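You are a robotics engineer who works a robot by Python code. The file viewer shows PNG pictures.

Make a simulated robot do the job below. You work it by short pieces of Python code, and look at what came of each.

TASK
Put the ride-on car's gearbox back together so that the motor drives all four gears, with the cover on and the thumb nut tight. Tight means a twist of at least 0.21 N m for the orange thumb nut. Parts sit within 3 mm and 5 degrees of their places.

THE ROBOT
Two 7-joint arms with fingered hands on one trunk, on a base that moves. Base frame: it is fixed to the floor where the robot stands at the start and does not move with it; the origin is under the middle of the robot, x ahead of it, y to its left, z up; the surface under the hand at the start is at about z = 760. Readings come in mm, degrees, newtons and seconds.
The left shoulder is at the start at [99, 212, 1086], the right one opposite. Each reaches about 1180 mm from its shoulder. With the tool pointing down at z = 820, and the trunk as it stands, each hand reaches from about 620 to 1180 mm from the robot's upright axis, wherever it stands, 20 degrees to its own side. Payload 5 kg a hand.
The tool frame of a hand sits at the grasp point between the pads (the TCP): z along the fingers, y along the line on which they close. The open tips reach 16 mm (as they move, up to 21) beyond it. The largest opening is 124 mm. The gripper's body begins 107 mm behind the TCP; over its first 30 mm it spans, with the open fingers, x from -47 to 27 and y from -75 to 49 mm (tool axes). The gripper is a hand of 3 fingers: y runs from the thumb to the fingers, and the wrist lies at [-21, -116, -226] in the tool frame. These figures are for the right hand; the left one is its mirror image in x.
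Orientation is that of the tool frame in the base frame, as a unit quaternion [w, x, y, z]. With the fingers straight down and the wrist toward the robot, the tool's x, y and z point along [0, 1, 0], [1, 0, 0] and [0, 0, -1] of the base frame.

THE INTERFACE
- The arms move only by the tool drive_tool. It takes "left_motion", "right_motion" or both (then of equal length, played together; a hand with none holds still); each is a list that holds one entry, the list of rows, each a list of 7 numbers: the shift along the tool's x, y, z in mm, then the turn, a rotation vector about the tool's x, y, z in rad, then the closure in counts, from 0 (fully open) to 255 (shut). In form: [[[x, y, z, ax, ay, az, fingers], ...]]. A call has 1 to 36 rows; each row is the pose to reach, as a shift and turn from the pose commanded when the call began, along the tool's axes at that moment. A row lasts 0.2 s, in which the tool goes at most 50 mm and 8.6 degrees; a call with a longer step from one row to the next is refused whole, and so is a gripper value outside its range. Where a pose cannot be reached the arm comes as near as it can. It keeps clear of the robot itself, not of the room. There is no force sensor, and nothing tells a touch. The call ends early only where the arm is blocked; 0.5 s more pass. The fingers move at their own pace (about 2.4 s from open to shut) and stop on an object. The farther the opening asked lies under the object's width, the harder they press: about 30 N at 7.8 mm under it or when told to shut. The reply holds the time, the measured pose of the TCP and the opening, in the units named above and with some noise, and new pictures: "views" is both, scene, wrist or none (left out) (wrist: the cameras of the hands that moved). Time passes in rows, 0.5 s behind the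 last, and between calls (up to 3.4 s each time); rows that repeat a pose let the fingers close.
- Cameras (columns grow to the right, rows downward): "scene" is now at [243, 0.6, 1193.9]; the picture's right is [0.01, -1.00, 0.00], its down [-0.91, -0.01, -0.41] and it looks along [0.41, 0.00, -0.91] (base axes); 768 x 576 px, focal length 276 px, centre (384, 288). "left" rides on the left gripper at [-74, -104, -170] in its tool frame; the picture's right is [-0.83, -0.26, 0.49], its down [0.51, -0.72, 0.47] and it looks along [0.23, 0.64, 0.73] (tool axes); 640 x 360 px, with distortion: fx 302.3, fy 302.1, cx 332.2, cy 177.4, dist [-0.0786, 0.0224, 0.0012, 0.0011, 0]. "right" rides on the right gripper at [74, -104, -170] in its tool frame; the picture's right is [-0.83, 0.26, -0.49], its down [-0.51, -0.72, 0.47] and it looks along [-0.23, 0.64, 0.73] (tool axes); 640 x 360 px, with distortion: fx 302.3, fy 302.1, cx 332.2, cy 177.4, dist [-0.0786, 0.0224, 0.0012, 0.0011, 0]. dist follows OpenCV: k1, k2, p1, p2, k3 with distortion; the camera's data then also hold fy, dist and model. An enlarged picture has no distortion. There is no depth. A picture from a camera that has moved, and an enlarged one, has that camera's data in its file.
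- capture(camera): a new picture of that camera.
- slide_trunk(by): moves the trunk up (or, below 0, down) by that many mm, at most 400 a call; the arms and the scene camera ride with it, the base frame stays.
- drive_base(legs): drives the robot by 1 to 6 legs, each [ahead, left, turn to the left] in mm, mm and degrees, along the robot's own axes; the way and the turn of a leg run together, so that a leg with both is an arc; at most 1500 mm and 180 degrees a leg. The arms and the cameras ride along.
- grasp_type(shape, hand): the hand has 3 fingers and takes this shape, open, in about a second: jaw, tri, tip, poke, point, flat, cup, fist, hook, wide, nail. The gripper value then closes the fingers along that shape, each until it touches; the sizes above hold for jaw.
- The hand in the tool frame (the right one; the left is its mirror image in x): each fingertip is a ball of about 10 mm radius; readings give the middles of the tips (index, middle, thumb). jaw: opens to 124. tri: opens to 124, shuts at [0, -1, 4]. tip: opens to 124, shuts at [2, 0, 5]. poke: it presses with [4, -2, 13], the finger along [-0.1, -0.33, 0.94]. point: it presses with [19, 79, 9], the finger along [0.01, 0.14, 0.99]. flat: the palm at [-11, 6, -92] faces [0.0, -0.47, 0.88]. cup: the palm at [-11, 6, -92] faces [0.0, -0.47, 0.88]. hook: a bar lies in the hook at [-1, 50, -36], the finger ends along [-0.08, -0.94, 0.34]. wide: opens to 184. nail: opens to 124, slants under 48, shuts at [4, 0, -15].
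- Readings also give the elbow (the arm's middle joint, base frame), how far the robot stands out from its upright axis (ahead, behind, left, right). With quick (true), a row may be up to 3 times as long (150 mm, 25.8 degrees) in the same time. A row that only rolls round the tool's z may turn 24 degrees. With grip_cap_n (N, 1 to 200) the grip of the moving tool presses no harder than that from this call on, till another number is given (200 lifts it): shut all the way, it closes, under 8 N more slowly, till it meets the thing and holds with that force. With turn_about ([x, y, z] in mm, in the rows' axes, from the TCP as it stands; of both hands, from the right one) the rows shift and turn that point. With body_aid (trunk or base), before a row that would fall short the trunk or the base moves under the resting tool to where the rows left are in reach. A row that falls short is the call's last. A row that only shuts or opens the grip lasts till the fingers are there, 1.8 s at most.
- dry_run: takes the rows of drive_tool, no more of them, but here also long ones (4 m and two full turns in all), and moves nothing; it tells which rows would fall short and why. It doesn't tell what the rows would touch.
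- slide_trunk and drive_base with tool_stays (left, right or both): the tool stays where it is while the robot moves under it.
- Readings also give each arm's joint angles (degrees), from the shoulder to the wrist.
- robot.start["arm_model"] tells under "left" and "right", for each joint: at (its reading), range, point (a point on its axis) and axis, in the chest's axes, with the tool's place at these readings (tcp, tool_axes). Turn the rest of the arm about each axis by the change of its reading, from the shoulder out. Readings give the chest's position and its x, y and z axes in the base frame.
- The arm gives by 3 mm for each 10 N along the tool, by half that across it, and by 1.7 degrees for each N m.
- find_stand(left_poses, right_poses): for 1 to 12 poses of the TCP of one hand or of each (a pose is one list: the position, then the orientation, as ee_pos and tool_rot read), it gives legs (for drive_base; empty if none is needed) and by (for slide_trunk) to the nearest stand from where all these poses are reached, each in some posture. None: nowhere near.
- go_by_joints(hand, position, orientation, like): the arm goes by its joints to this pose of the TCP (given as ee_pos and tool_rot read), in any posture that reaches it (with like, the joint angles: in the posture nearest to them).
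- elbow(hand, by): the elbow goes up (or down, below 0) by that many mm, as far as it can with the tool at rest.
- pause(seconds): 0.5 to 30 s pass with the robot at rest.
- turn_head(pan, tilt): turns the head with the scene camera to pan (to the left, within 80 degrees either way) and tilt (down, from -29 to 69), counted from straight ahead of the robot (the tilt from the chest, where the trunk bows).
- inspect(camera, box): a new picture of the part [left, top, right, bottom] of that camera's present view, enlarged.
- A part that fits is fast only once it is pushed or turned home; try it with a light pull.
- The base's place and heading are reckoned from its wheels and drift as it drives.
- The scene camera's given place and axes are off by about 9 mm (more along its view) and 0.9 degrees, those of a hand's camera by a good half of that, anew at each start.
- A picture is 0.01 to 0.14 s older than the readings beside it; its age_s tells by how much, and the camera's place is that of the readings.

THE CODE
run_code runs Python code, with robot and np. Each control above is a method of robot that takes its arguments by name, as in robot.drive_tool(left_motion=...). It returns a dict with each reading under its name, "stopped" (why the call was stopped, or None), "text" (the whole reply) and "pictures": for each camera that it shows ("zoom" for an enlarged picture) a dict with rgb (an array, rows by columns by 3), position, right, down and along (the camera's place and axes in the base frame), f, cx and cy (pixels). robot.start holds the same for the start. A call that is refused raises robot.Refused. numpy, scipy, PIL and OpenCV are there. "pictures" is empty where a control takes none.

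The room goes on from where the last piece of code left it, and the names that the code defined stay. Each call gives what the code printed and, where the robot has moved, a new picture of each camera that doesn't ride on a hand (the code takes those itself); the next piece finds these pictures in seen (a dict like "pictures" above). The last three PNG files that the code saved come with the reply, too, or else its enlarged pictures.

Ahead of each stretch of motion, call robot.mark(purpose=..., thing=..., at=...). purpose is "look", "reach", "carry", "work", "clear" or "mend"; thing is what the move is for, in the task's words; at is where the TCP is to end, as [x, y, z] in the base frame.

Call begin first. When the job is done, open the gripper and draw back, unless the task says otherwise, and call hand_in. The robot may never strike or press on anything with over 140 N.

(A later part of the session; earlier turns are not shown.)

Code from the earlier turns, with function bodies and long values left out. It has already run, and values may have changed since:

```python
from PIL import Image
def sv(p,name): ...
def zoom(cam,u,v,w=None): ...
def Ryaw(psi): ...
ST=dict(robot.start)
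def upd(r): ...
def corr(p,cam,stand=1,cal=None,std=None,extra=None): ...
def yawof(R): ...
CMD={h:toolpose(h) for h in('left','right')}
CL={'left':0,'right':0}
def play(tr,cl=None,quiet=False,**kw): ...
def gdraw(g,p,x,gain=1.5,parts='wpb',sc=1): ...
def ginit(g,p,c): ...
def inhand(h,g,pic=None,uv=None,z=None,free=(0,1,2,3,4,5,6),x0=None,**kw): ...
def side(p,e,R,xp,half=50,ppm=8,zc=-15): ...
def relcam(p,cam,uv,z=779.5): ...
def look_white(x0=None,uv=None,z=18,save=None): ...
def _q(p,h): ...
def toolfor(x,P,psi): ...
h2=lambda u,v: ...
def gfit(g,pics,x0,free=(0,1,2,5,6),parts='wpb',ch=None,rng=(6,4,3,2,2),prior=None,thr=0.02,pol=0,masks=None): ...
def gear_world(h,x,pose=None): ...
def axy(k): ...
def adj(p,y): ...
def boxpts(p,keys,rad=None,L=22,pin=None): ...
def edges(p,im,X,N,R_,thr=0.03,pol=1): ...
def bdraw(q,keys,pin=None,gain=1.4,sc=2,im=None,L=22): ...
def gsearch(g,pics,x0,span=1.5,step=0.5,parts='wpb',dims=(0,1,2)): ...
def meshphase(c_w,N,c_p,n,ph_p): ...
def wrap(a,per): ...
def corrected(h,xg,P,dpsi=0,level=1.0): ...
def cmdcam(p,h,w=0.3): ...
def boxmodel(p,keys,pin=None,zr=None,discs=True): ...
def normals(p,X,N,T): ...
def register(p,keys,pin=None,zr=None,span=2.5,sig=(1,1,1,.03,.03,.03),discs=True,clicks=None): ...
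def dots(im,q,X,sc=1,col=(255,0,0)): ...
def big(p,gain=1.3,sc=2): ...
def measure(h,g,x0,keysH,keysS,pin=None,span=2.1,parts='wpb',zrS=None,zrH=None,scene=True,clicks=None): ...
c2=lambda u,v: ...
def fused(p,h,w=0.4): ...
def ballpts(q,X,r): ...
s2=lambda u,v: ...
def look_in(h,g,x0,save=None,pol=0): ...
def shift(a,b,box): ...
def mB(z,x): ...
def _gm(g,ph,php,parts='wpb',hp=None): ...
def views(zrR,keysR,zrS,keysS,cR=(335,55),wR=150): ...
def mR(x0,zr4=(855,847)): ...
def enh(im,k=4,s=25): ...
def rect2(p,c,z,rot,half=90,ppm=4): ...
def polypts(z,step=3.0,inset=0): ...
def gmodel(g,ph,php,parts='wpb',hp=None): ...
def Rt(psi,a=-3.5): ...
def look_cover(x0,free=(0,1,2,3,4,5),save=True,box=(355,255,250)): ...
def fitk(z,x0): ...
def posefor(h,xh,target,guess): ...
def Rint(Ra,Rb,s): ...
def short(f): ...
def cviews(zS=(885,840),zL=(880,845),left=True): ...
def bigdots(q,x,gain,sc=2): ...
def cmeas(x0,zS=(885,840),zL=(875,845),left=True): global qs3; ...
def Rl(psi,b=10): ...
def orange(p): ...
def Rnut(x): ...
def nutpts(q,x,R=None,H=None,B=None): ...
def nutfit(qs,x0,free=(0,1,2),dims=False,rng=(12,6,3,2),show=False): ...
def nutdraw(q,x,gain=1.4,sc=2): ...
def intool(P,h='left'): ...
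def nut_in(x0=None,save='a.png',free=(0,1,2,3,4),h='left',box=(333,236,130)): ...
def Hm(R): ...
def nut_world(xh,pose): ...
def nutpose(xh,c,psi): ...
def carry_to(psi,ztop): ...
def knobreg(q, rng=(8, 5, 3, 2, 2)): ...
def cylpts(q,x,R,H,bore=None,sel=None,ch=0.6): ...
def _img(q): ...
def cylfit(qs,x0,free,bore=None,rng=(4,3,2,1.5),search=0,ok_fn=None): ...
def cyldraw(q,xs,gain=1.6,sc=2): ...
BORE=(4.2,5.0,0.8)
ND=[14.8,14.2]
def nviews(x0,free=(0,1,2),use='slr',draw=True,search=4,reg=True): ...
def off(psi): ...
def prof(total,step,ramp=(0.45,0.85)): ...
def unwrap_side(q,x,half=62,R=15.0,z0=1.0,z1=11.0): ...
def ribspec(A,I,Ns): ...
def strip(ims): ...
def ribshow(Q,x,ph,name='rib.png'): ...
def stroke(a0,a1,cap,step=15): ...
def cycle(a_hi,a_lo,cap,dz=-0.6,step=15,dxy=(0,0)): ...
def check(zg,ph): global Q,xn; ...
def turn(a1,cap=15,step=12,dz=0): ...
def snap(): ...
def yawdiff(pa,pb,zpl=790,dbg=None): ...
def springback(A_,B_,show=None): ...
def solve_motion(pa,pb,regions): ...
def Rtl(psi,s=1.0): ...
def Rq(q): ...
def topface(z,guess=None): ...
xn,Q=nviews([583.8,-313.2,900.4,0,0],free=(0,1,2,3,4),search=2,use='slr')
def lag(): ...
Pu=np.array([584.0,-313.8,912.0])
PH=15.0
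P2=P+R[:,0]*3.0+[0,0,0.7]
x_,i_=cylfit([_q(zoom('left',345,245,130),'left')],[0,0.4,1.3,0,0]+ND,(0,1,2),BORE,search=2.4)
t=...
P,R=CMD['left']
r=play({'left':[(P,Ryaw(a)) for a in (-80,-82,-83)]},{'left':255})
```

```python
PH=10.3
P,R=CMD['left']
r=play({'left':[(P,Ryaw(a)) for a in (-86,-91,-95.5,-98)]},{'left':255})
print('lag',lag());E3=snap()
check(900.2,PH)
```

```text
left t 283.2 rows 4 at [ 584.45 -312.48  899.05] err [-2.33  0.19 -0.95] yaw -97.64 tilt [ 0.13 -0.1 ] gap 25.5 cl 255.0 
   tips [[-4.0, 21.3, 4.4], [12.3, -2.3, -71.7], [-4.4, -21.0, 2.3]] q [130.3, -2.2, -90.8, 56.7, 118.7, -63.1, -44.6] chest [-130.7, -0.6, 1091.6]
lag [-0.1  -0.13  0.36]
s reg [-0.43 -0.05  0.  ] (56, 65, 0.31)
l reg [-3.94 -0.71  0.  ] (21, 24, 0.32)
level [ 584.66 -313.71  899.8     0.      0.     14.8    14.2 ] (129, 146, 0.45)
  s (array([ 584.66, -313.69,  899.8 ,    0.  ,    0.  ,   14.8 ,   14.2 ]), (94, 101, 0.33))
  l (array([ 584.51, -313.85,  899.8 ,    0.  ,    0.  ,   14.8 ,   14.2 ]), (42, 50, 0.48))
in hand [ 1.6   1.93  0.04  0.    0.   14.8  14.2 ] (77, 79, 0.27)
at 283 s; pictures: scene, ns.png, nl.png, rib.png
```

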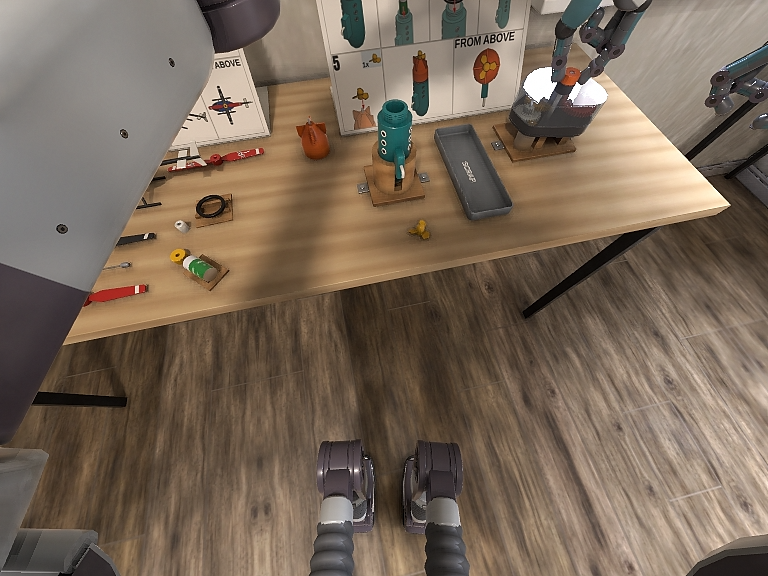

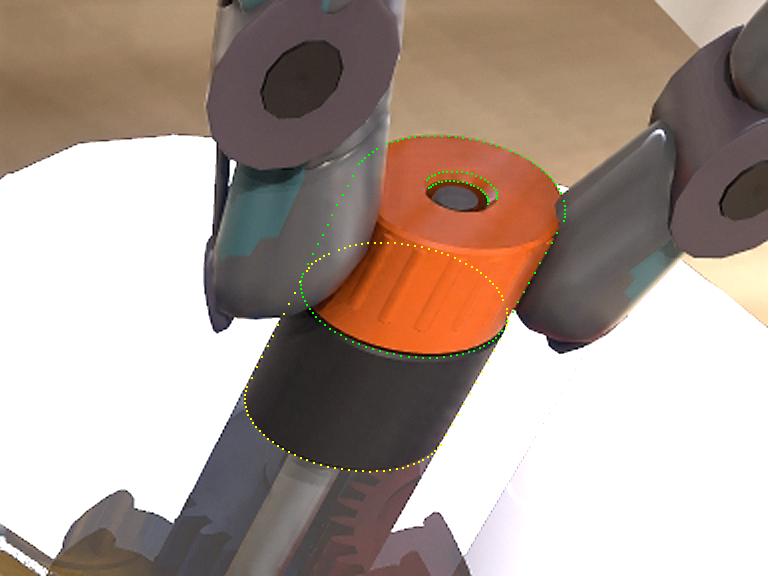

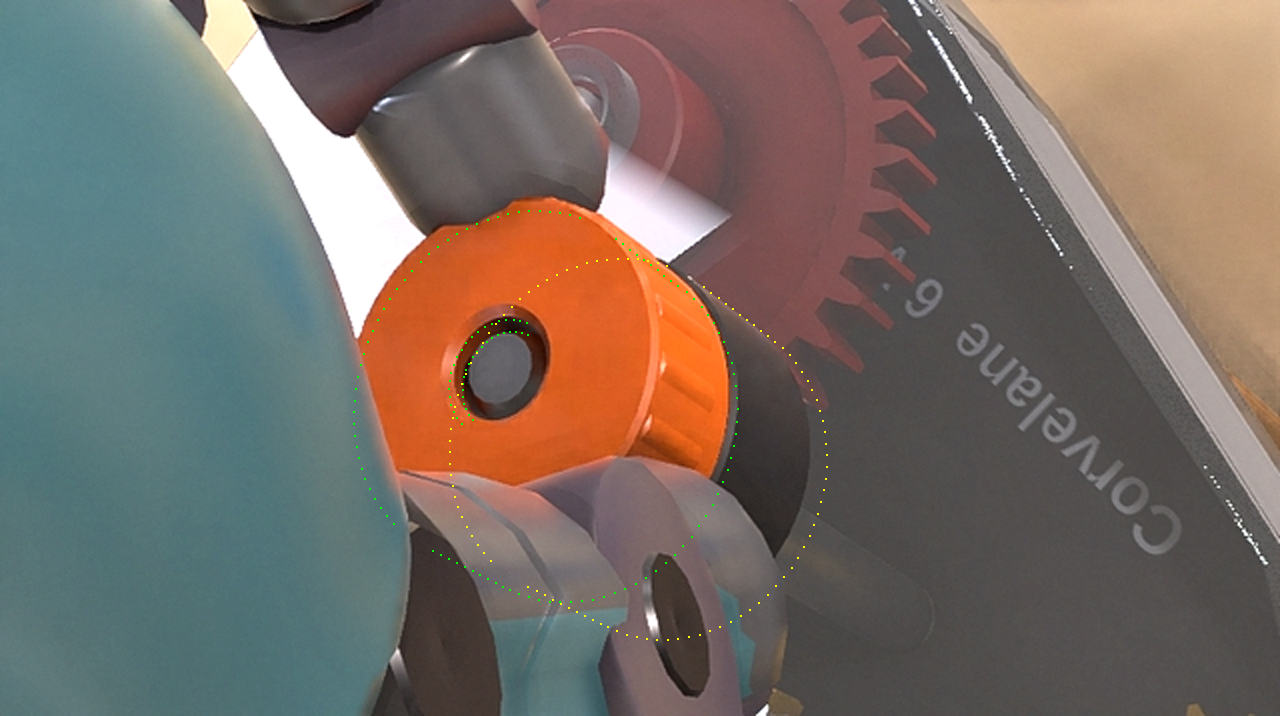

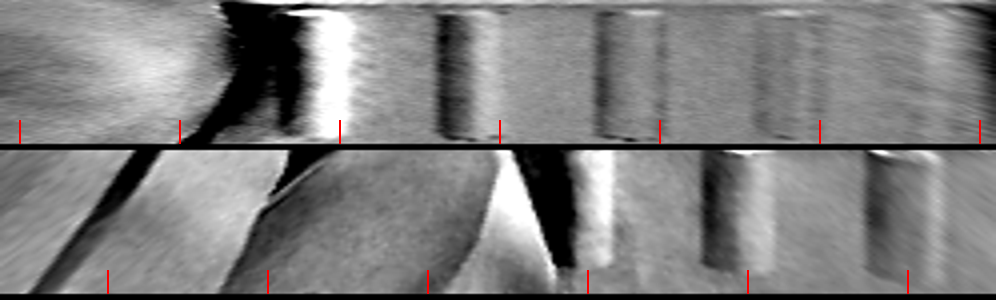

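```python
PH=6.5
P,R=CMD['left'];R68=Ryaw(-68)
P2=P+R68[:,0]*2.1+R68[:,1]*0.6+[0,0,-1.5];print(P,P2)
robot.mark(purpose='work',thing='orange thumb nut',at=[float(v) for v in P2])
t=[(P,R)]+[(P+(P2-P)*s,Ryaw(a)) for a,s in ((-93,.4),(-85,1),(-72,1),(-64,1),(-62,1))]
r=play({'left':t},{'left':[165,165,165,168,174,180]})
def inhand(x0=(0,-1,1.5),search=3.2):
    return cylfit([_q(zoom('left',345,245,130),'left')],list(x0)+[0,0]+ND,(0,1,2),BORE,search=search)
print('in hand',inhand(),'lag',lag())
def check2(ph):
    global xn,Q
    Q={'s':corr(zoom('scene',566,80,64),'scene'),'l':cmdcam(zoom('left',350,243,150),'left',0.0)}
    xn=np.array([583.85,-313.25,900.25,0,0]+ND);out={}
    for k in Q:
        xk,i_=cylfit([Q[k]],xn,(0,1),BORE,search=7.2 if k=='l' else 2)
        d=xn[:3]-xk[:3];Q[k]=dict(Q[k]);Q[k]['position']=Q[k]['position']+d;out[k]=d;print(k,'offset',d,i_)
    ribshow(Q,xn,ph)
    Image.fromarray(cyldraw(Q['l'],[(xn,BORE,(0,255,0))],1.5,1)).save('nl.png')
    return out['l']
d0=check2(PH)
```

```text
[ 586.78 -312.68  900.  ] [ 588.95 -312.45  898.5 ]
left t 286.0 rows 6 at [ 589.31 -311.14  898.03] err [ 0.35  1.3  -0.47] yaw -61.78 tilt [ 0.01 -0.19] gap 35.2 cl 180.0 
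   tips [[-1.0, 24.3, 4.5], [12.1, -4.1, -57.1], [0.3, -27.1, 3.3]] q [140.9, 1.3, -106.7, 72.4, 104.5, -42.4, 7.7] chest [-130.2, 1.5, 1094.4]
in hand (array([-0.44, -2.92,  2.09,  0.  ,  0.  , 14.8 , 14.2 ]), (113, 124, 0.31)) lag [-0.19 -0.01  0.22]
s offset [-0.58  0.26  0.  ] (89, 100, 0.32)
l offset [-2.9   0.56  0.  ] (110, 128, 0.28)
at 286 s; pictures: scene, rib.png, nl.png
```

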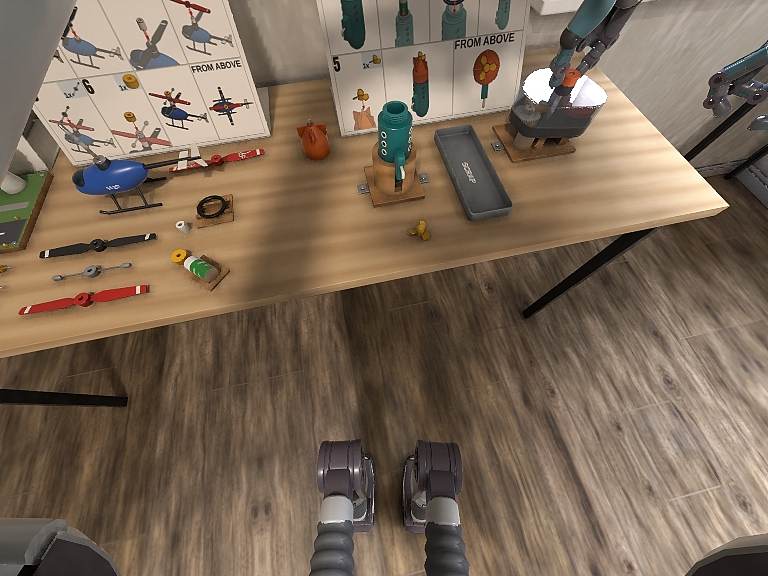

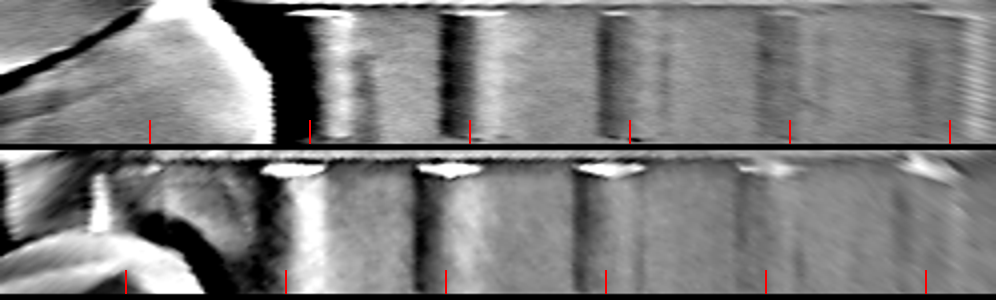

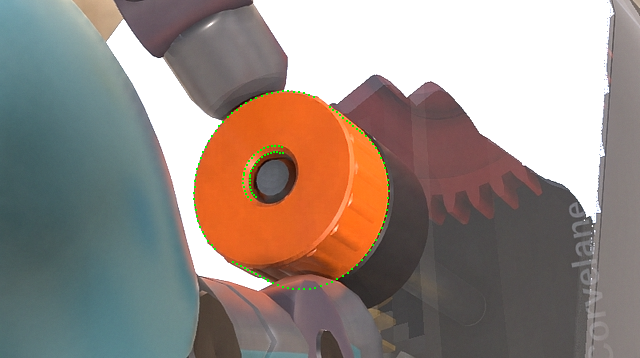

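```python
P0,R0=CMD['left'];PSI0=-62.0
cN=P0+R0[:,0]*-2.9+R0[:,1]*-0.44
def twistpose(phi):
    R=Ryaw(PSI0-phi);sh=0.12*min(phi,14)+0.03*max(phi-14,0)
    return (cN+R[:,0]*(2.9+sh)+R[:,1]*0.44,R)
t=[(P0,R0)]*4+[twistpose(a) for a in (2,6,10,14,17,18)]
r=play({'left':t},{'left':255},grip_cap_n=30)
print('in hand',inhand((0,-5,1.5)),'lag',lag());F1=snap()
d1=check2(PH)
```

```text
left t 289.3 rows 10 at [ 595.71 -320.12  898.28] err [ 4.82 -7.08 -0.22] yaw -79.73 tilt [ 0.42 -0.57] gap 4.8 cl 255.0 
   tips [[-4.5, 7.9, 4.6], [12.4, -3.1, -71.0], [3.9, 10.8, -6.3]] q [133.9, 0.3, -97.1, 64.0, 112.6, -51.1, -21.7] chest [-128.8, -1.2, 1094.6]
in hand (array([-3.7 , -6.17,  0.07,  0.  ,  0.  , 14.8 , 14.2 ]), (23, 28, 0.57)) lag [-0.57 -0.42  0.27]
s offset [-0.08  0.36  0.  ] (87, 99, 0.45)
l offset [ 1.27 -4.45  0.  ] (101, 108, 0.46)
at 289 s; pictures: scene, rib.png, nl.png
```

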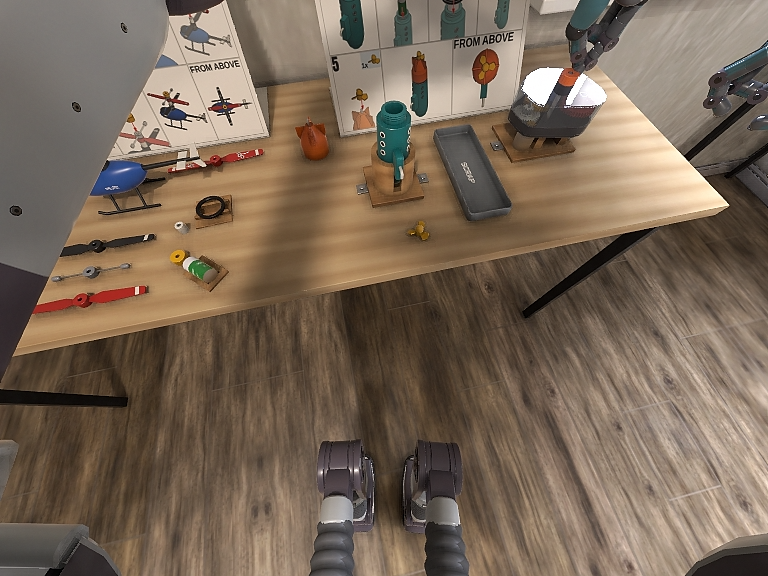

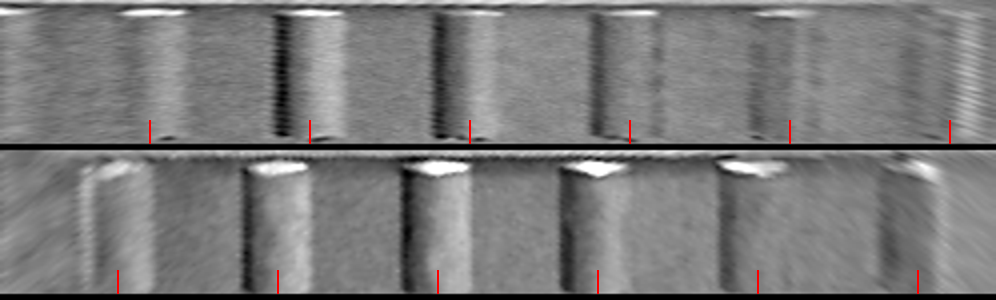

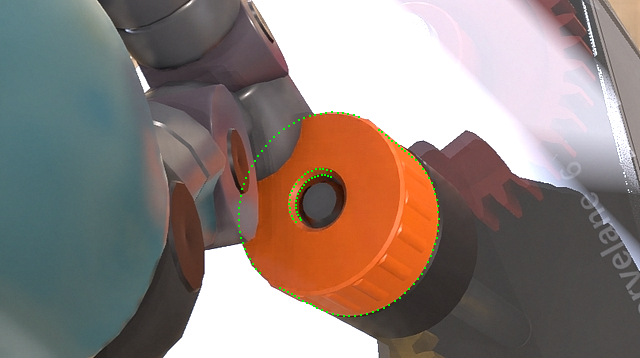

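```python
P,R=CMD['left'];psi=yawof(R)
off_=np.array([5.5,-9.0,0])
Pu=np.array([590.0,-317.0,921.0])
robot.mark(purpose='mend',thing='orange thumb nut',at=[585.5,-313.0,898.5])
t=[(P+off_*.6,R),(P+off_+[0,0,2],R),(P+off_+[0,0,10],Ryaw(psi+2)),(P+off_*.8+[0,0,19],Ryaw(psi+7)),(Pu,Ryaw(psi+14)),(Pu+[-2,2,0],Ryaw(psi+18))]
r=play({'left':t},{'left':[255,255,255,255,235,210]})
r=robot.grasp_type(shape='tri',hand='left');upd(r);CL['left']=0
print(r['stopped'],ST['left_shape'],ST['left_finger_gap'])
P1,R1=CMD['left'];P2=np.array([585.6,-313.0,898.6]);a1=yawof(R1)
t=[(P1+(P2-P1)*s,Ryaw(a1+(-25-a1)*w)) for s,w in ((.08,.08),(.22,.22),(.4,.38),(.58,.54),(.75,.7),(.88,.84),(.96,.95),(1,1))]
r=play({'left':t},{'left':[21,42,63,84,105,126,148,168]})
print('in hand',inhand((1,0,1.5)),'lag',lag());G0=snap()
d0=check2(PH)
```

```text
left t 291.2 rows 6 at [ 587.14 -313.16  920.94] err [-0.86  1.84 -0.06] yaw -62.34 tilt [-0.05 -0.02] gap 22.2 cl 210.0 
   tips [[-1.4, 21.4, 5.6], [12.8, -4.1, -57.7], [-0.3, -21.3, 2.8]] q [142.3, 1.0, -105.8, 71.7, 106.4, -44.1, 6.4] chest [-130.5, 1.7, 1094.2]
None tri 116.4
left t 294.2 rows 8 at [ 584.38 -311.84  897.99] err [-1.22  1.16 -0.61] yaw -24.72 tilt [-0.08 -0.18] gap 43.1 cl 168.0 
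   tips [[-11.4, 30.0, 5.3], [13.3, 30.5, 5.2], [0.3, -33.0, 3.6]] q [142.9, -1.5, -106.7, 78.5, 76.5, -56.5, 64.2] chest [-131.3, 1.3, 1094.7]
in hand (array([ 0.86,  0.71,  0.4 ,  0.  ,  0.  , 14.8 , 14.2 ]), (113, 127, 0.44)) lag [-0.18  0.08  0.28]
s offset [-0.5   0.47  0.  ] (41, 51, 0.55)
l offset [-1.58 -0.48  0.  ] (93, 111, 0.41)
at 294 s; pictures: scene, rib.png, nl.png
```

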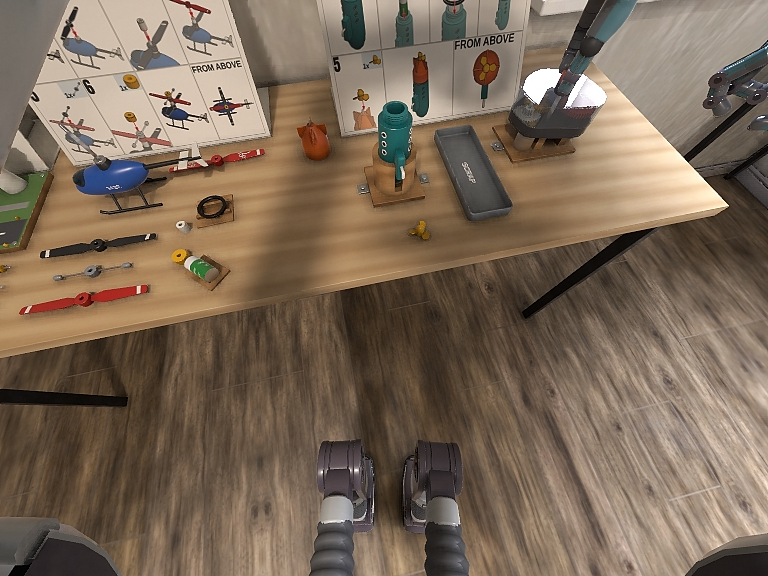

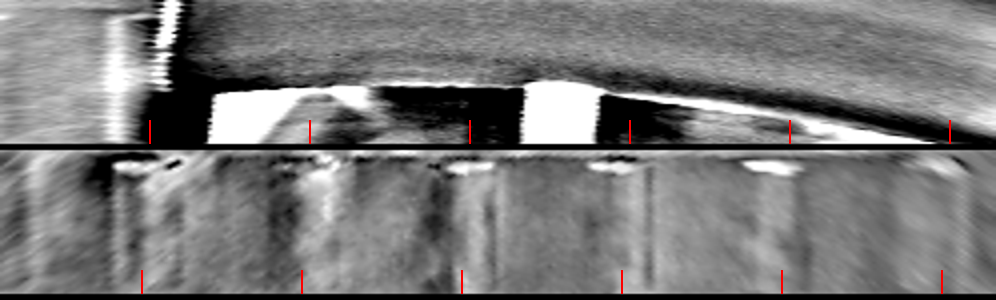

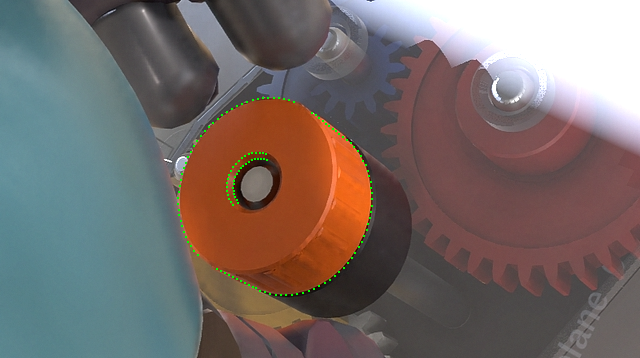

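```python
P,R=CMD['left'];P2=P+[0,0,-1.2]
robot.mark(purpose='work',thing='orange thumb nut',at=[float(v) for v in P2])
t=[(P2,R)]*3+[(P2,Ryaw(-25-a)) for a in (8,24,40,50)]+[(P2,Ryaw(-75))]
r=play({'left':t},{'left':[178]+[255]*6+[160]},grip_cap_n=22)
print('in hand',inhand((1,0,1.5)),'lag',lag());G1=snap()
d0=check2(PH)
```

```text
left t 297.8 rows 8 at [ 584.65 -311.13  895.93] err [-0.95  1.87 -1.47] yaw -74.95 tilt [ 0.14 -0.18] gap 45.5 cl 160.0 
   tips [[-11.4, 32.4, 3.9], [11.8, 32.7, 4.9], [0.9, -33.5, 3.8]] q [130.7, 2.1, -92.3, 68.3, 101.6, -52.9, -11.3] chest [-131.6, 0.8, 1096.5]
in hand (array([ 1.32,  0.3 ,  3.56,  0.  ,  0.  , 14.8 , 14.2 ]), (113, 121, 0.31)) lag [-0.18 -0.14  0.05]
s offset [-0.31 -0.01  0.  ] (95, 107, 0.28)
l offset [-3.43  2.08  0.  ] (92, 107, 0.36)
at 298 s; pictures: scene, rib.png, nl.png
```

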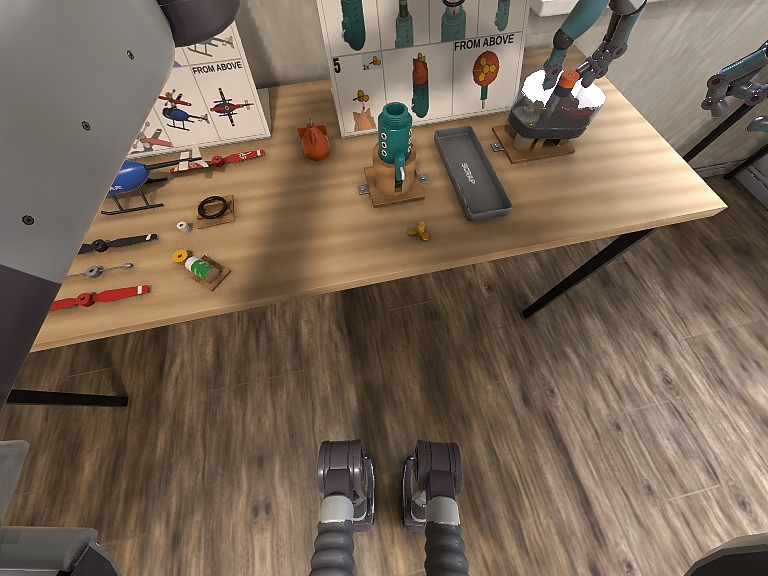

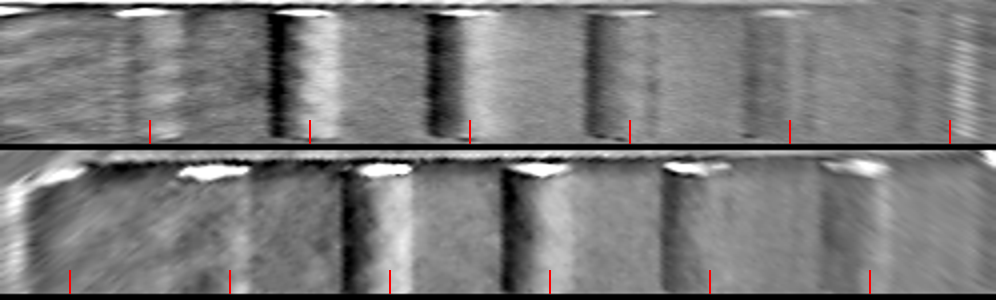

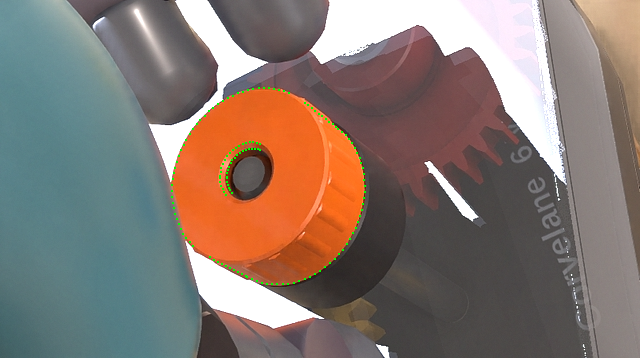

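```python
PH=5.7
P,R=CMD['left'];Pu=P+[0.3,-0.3,14]
robot.mark(purpose='reach',thing='orange thumb nut',at=[585.8,-313.6,899.8])
t=[(P+(Pu-P)*s,Ryaw(a)) for a,s in ((-74,.2),(-72,.6),(-70,.9),(-69,1))]
r=play({'left':t},{'left':[140,120,100,85]})
r=robot.grasp_type(shape='tip',hand='left');upd(r);CL['left']=0
P2=np.array([585.8,-313.8,899.9])
t=[(Pu+(P2-Pu)*s,Ryaw(-69)) for s in (.03,.1,.22,.4,.6,.8,.93,1,1)]
r=play({'left':t},{'left':[21,42,63,84,105,126,147,165,176]})
print('in hand',inhand((0.5,0.5,1)),'lag',lag());H0=snap()
d0=check2(PH)
```

```text
left t 299.1 rows 4 at [ 586.04 -312.61  911.09] err [ 0.14  0.69 -0.31] yaw -69.01 tilt [ 0.2  -0.31] gap 79.2 cl 85.0 
   tips [[-12.6, 50.1, 5.3], [12.2, 49.6, 4.8], [-0.1, -49.9, 4.3]] q [132.9, 2.4, -93.6, 70.1, 98.7, -51.9, -2.1] chest [-131.6, 0.8, 1096.5]
left t 304.2 rows 9 at [ 584.76 -313.58  900.1 ] err [-1.04  0.22  0.2 ] yaw -69.04 tilt [ 0.08 -0.25] gap 41.3 cl 176.0 
   tips [[-0.8, 30.3, 4.8], [12.8, -3.5, -56.2], [-0.1, -28.7, 3.0]] q [132.2, 2.4, -93.9, 70.4, 97.9, -51.3, -1.9] chest [-131.6, 0.8, 1096.5]
in hand (array([ 0.25,  1.32, -0.82,  0.  ,  0.  , 14.8 , 14.2 ]), (109, 119, 0.41)) lag [-0.25 -0.08 -0.04]
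s offset [-0.29  0.11  0.  ] (87, 100, 0.42)
l offset [-3.1   0.91  0.  ] (112, 122, 0.47)
at 304 s; pictures: scene, rib.png, nl.png
```

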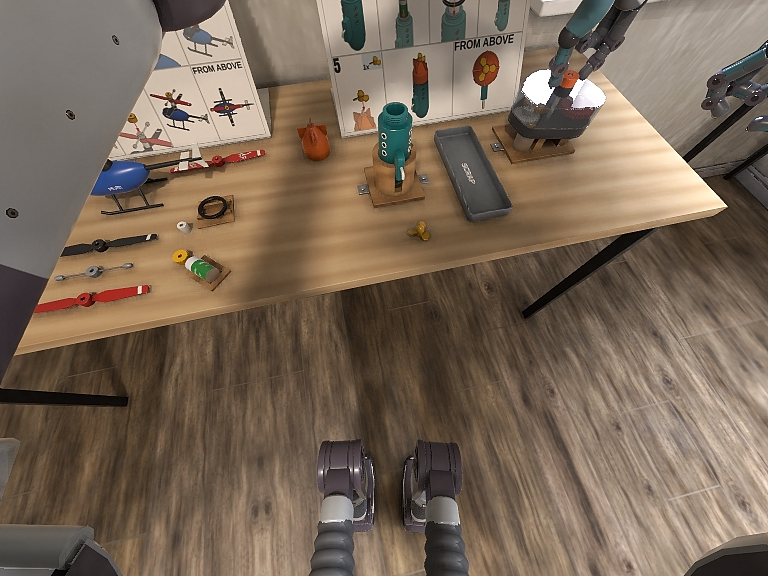

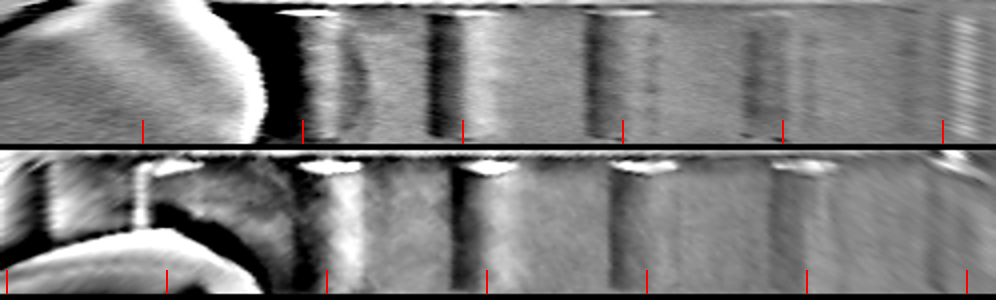

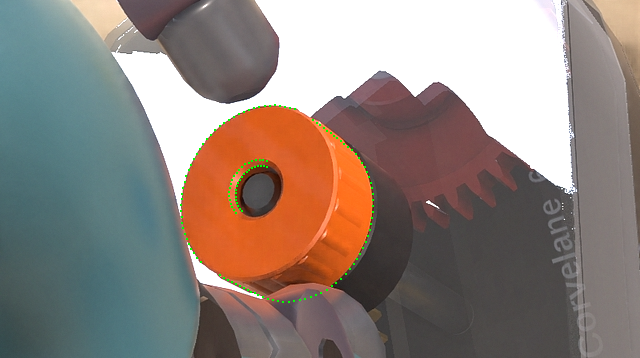

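```python
import inspect as _i
print(CMD['left'], CL, yawof(CMD['left'][1]))
print(lag())
print(check2(PH))
```

```text
(array([ 585.8, -313.8,  899.9]), array([[ 0.93,  0.36,  0.  ],
       [ 0.36, -0.93,  0.  ],
       [ 0.  ,  0.  , -1.  ]])) {'left': 176.0, 'right': 190.0} -69.0
[-0.25 -0.08 -0.04]
s offset [-0.25  0.11  0.  ] (90, 103, 0.43)
l offset [-3.09  0.91  0.  ] (110, 122, 0.45)
[-3.09  0.91  0.  ]
at 304 s; pictures: rib.png, nl.png
```

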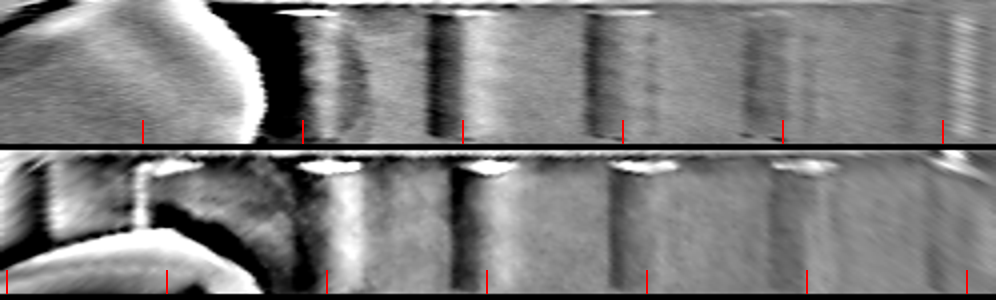

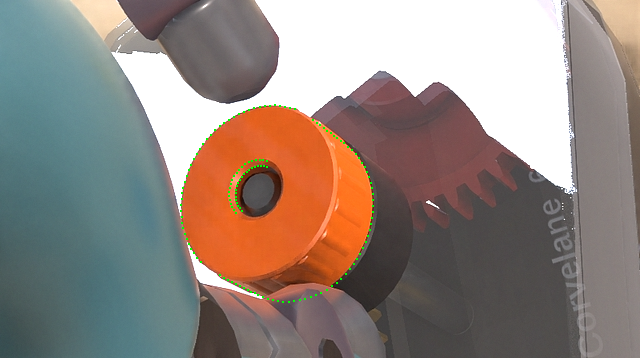

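```python
p0,R0=CMD['left']
p1=p0+0.6*R0[:,0]+np.array([0,0,-1.3])
print(p1)
robot.mark(purpose='work',thing='orange thumb nut',at=[float(v) for v in p1])
r=play({'left':[(p1,R0)]*2},{'left':176})
r=play({'left':[(p1,R0)]*4},{'left':255},grip_cap_n=25)
print(lag(), inhand())
G0=snap()
tr=[(p1,Ryaw(-69-a)) for a in (3,6,9,11.5,13,14,14)]
r=play({'left':tr},{'left':255})
print('lag',lag(), inhand())
G1=snap()
print(check2(PH))
```

```text
[ 586.36 -313.58  898.6 ]
left t 304.8 rows 2 at [ 584.34 -313.68  898.21] err [-2.02 -0.09 -0.39] yaw -69.10 tilt [ 0.1  -0.32] gap 37.8 cl 176.0 
   tips [[-2.0, 29.3, 4.6], [12.0, -3.6, -57.3], [0.0, -29.4, 2.6]] q [132.0, 2.4, -93.9, 70.4, 97.8, -51.3, -1.9] chest [-131.5, 0.8, 1096.5]
left t 306.6 rows 4 at [ 582.01 -314.5   898.79] err [-4.35 -0.91  0.19] yaw -69.12 tilt [ 0.03 -0.25] gap 21.2 cl 255.0 
   tips [[-2.6, 14.9, 3.8], [13.0, -4.4, -67.9], [-1.9, -18.9, 2.6]] q [132.1, 2.4, -93.9, 70.7, 97.8, -51.2, -1.6] chest [-131.6, 1.0, 1097.6]
[-0.25 -0.03 -0.12] (array([ 1.53, -2.58,  5.08,  0.  ,  0.  , 14.8 , 14.2 ]), (27, 29, 0.36))
left t 308.3 rows 7 at [ 577.21 -318.67  898.83] err [-9.15 -5.08  0.23] yaw -83.13 tilt [-0.37  0.16] gap 14.3 cl 255.0 
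   tips [[-2.8, 9.2, 2.8], [12.1, -2.7, -70.9], [-9.3, -11.1, 1.4]] q [129.0, 0.4, -88.9, 64.6, 105.8, -57.7, -22.7] chest [-134.0, 0.9, 1096.0]
lag [ 0.16  0.37 -0.13] (array([-3.48, -1.38,  2.24,  0.  ,  0.  , 14.8 , 14.2 ]), (18, 21, 0.28))
s offset [-1.21  0.19  0.  ] (29, 34, 0.35)
l offset [ 0.59 -3.3   0.  ] (20, 22, 0.52)
[ 0.59 -3.3   0.  ]
at 308 s; pictures: scene, rib.png, nl.png
```

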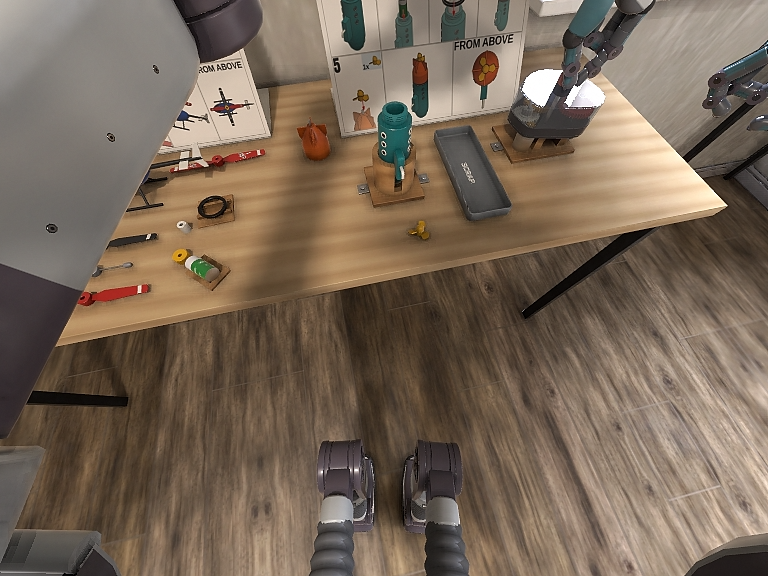

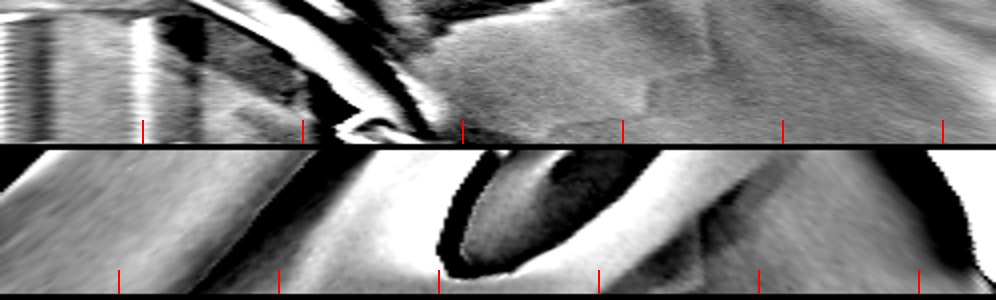

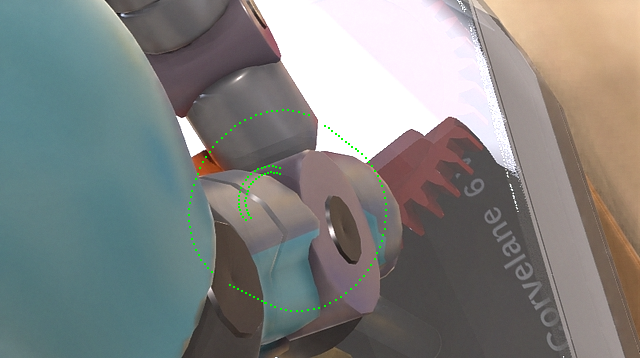

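```python
z1=zoom('right',335,55,150)
sv(z1,'a.png') if False else None
z2=zoom('scene',560,95,128)
```

```text
at 308 s; pictures: 1093_zoom.png, 1094_zoom.png
```

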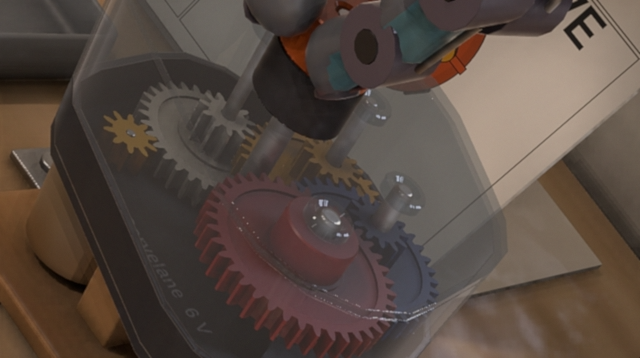

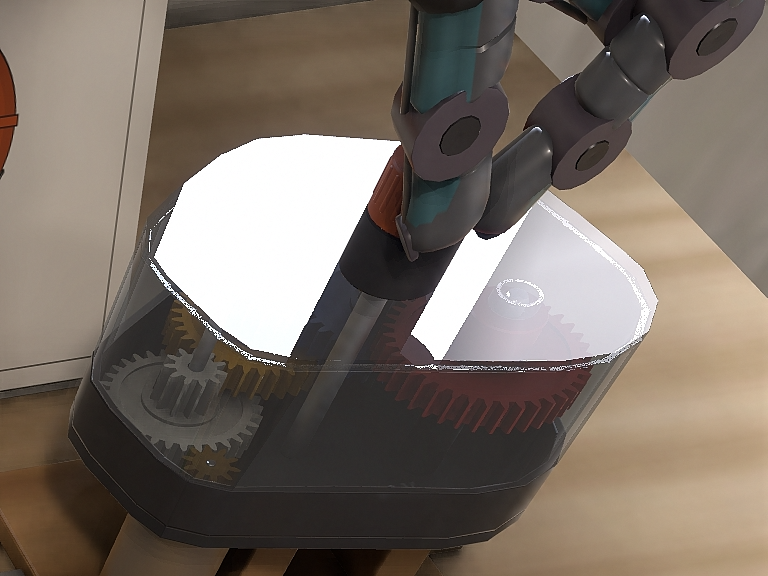

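```python
p1,R1=CMD['left']
robot.mark(purpose='clear',thing='orange thumb nut',at=[float(v) for v in p1])
r=play({'left':[(p1,R1)]*3},{'left':150})
print(lag(), inhand())
G2=snap()
print(check2(PH))
```

```text
left t 310.5 rows 3 at [ 585.95 -314.37  896.16] err [-0.41 -0.78 -2.44] yaw -83.06 tilt [0.11 0.15] gap 52.2 cl 150.0 
   tips [[0.4, 35.6, 5.6], [12.8, -4.2, -57.4], [-0.4, -36.6, 3.0]] q [128.9, 0.5, -88.9, 63.9, 105.5, -57.6, -23.5] chest [-132.0, 1.5, 1094.7]
[ 0.15 -0.11 -0.06] (array([-0.27, -0.19,  2.23,  0.  ,  0.  , 14.8 , 14.2 ]), (123, 129, 0.28))
s offset [-0.4   0.08  0.  ] (106, 121, 0.3)
l offset [-2.78 -0.03  0.  ] (120, 129, 0.27)
[-2.78 -0.03  0.  ]
at 311 s; pictures: scene, rib.png, nl.png
```

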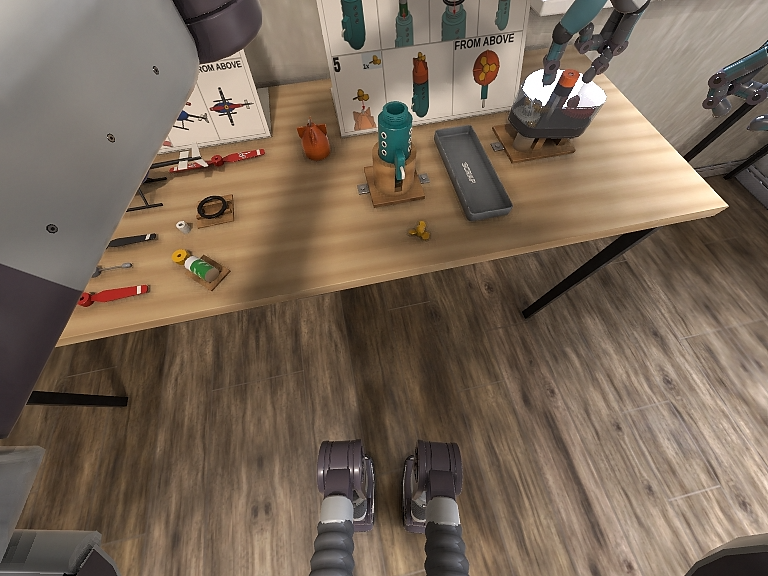

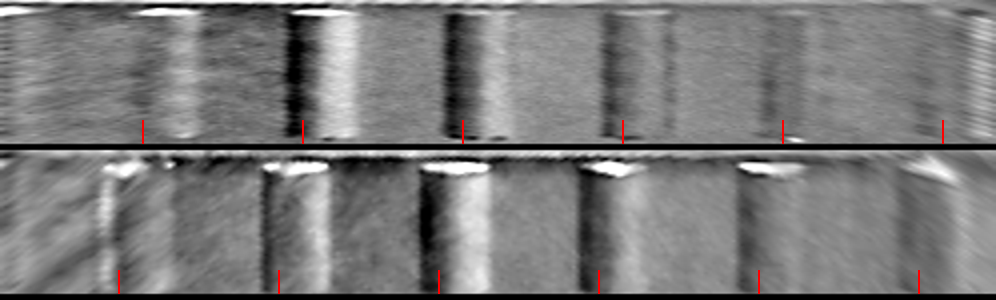

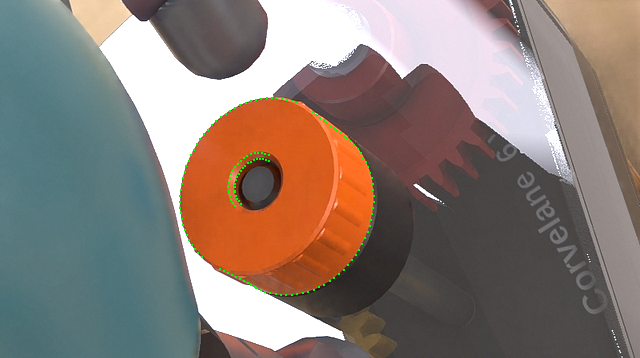

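```python
print(check2(PH-2))
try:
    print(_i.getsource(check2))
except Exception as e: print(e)
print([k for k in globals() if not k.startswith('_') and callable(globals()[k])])
```

```text
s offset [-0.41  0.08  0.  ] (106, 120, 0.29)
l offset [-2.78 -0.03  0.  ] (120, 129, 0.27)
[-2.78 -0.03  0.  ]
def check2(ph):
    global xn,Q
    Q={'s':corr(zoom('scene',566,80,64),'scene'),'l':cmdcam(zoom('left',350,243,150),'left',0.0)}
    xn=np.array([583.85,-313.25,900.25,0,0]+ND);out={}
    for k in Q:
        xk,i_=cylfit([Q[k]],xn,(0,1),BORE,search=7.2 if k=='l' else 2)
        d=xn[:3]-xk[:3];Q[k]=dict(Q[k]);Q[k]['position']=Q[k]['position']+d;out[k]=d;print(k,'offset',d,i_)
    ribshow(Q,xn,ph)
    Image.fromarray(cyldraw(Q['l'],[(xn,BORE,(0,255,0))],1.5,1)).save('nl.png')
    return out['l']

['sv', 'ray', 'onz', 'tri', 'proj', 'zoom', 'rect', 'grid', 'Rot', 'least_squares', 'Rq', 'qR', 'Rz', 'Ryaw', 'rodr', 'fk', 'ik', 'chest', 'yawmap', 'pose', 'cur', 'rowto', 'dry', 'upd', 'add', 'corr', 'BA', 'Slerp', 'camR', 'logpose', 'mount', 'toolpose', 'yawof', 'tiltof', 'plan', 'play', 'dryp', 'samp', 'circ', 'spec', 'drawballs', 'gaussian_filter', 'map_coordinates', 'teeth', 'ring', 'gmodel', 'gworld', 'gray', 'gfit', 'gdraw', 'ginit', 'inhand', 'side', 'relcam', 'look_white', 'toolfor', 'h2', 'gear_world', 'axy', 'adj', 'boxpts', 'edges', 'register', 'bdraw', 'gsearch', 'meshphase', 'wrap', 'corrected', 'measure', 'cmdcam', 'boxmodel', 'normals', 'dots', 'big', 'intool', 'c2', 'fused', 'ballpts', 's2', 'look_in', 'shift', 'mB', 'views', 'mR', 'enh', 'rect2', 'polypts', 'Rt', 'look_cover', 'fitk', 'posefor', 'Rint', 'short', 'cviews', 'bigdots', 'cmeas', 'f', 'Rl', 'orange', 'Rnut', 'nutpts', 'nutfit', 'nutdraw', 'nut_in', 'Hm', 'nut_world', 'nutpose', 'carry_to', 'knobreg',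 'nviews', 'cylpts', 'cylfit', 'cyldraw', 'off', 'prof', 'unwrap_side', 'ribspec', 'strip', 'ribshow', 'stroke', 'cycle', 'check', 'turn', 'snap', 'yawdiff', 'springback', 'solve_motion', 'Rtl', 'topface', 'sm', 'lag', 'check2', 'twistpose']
at 311 s; pictures: rib.png, nl.png
```

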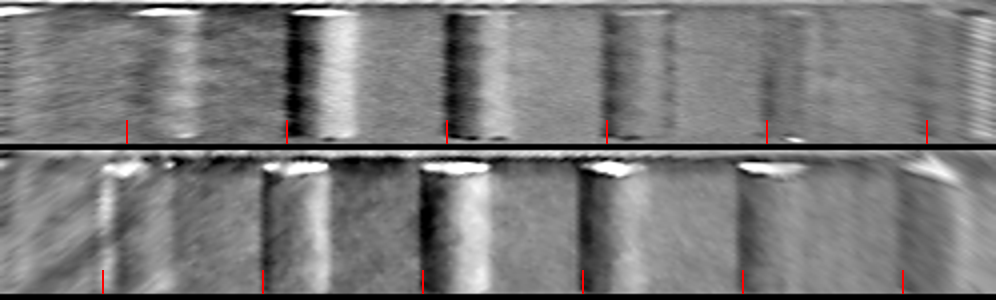

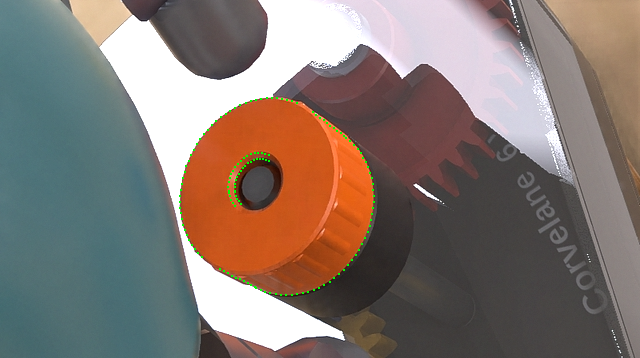

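```python
im=np.vstack([np.hstack([H0[0]['rgb'],G0[0]['rgb']]),np.hstack([G1[0]['rgb'],G2[0]['rgb']])])
Image.fromarray(im).save('a.png')
im=np.vstack([np.hstack([H0[2]['rgb'],G0[2]['rgb']]),np.hstack([G1[2]['rgb'],G2[2]['rgb']])])
Image.fromarray(im).save('b.png')
regs=[((465,0,640,95),0),((130,0,240,80),600),((400,280,440,325),825),((430,310,490,358),765)]
print(solve_motion(H0[0],G0[0],regs))
print(solve_motion(G2[0],G1[0],regs))
print(ST['text'])
```

```text
(array([-2.31, -2.15, -4.55, -0.13,  0.12, -0.06]), 95, np.float64(0.13812466340323226))
(array([-8.02, -4.5 , -1.49, -0.12,  0.55, -0.2 ]), 111, np.float64(0.14902411820258266))
clock: 310.5
left_ee_pos: [585.3, -314.2, 897.1]
left_tool_rot: [-0.001, 0.998, 0.06, 0.002]
left_finger_gap: 52.2
left_shape: tip
left_fingertips: [[0.4, 35.6, 5.6], [12.8, -4.2, -57.4], [-0.4, -36.6, 3.0]]
left_joint angles: [128.9, 0.5, -88.9, 63.9, 105.5, -57.6, -23.5]
left_elbow: [363.9, 180.9, 1101.8]
right_ee_pos: [468.8, -543.9, 885.5]
right_tool_rot: [0.001, 0.381, 0.925, 0.002]
right_finger_gap: 31.5
right_shape: nail
right_fingertips: [[3.4, 25.2, -13.6], [-13.0, -3.6, -56.5], [2.0, -26.5, -15.4]]
right_joint angles: [5.5, 99.6, 26.2, 95.2, 123.1, -55.6, -44.8]
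right_elbow: [-35.4, -680.7, 1149.5]
left joints allow a turn about the tool's z of: [50.0, -140.0]
trunk travel left (down, up): [-271.0, 293.0]
robot x, y, heading: [-213.5, 0.3, 0.1]
stands out: [867.0, 298.0, 279.0, 781.0]
chest position: [-132.0, 1.5, 1094.7]
chest axes: [[0.8059, 0.0019, -0.592], [-0.0023, 1.0, 0.0], [0.592, 0.0014, 0.8059]]
head pan, tilt: [0.5, 65.7]
at 311 s; pictures: a.png, b.png
```

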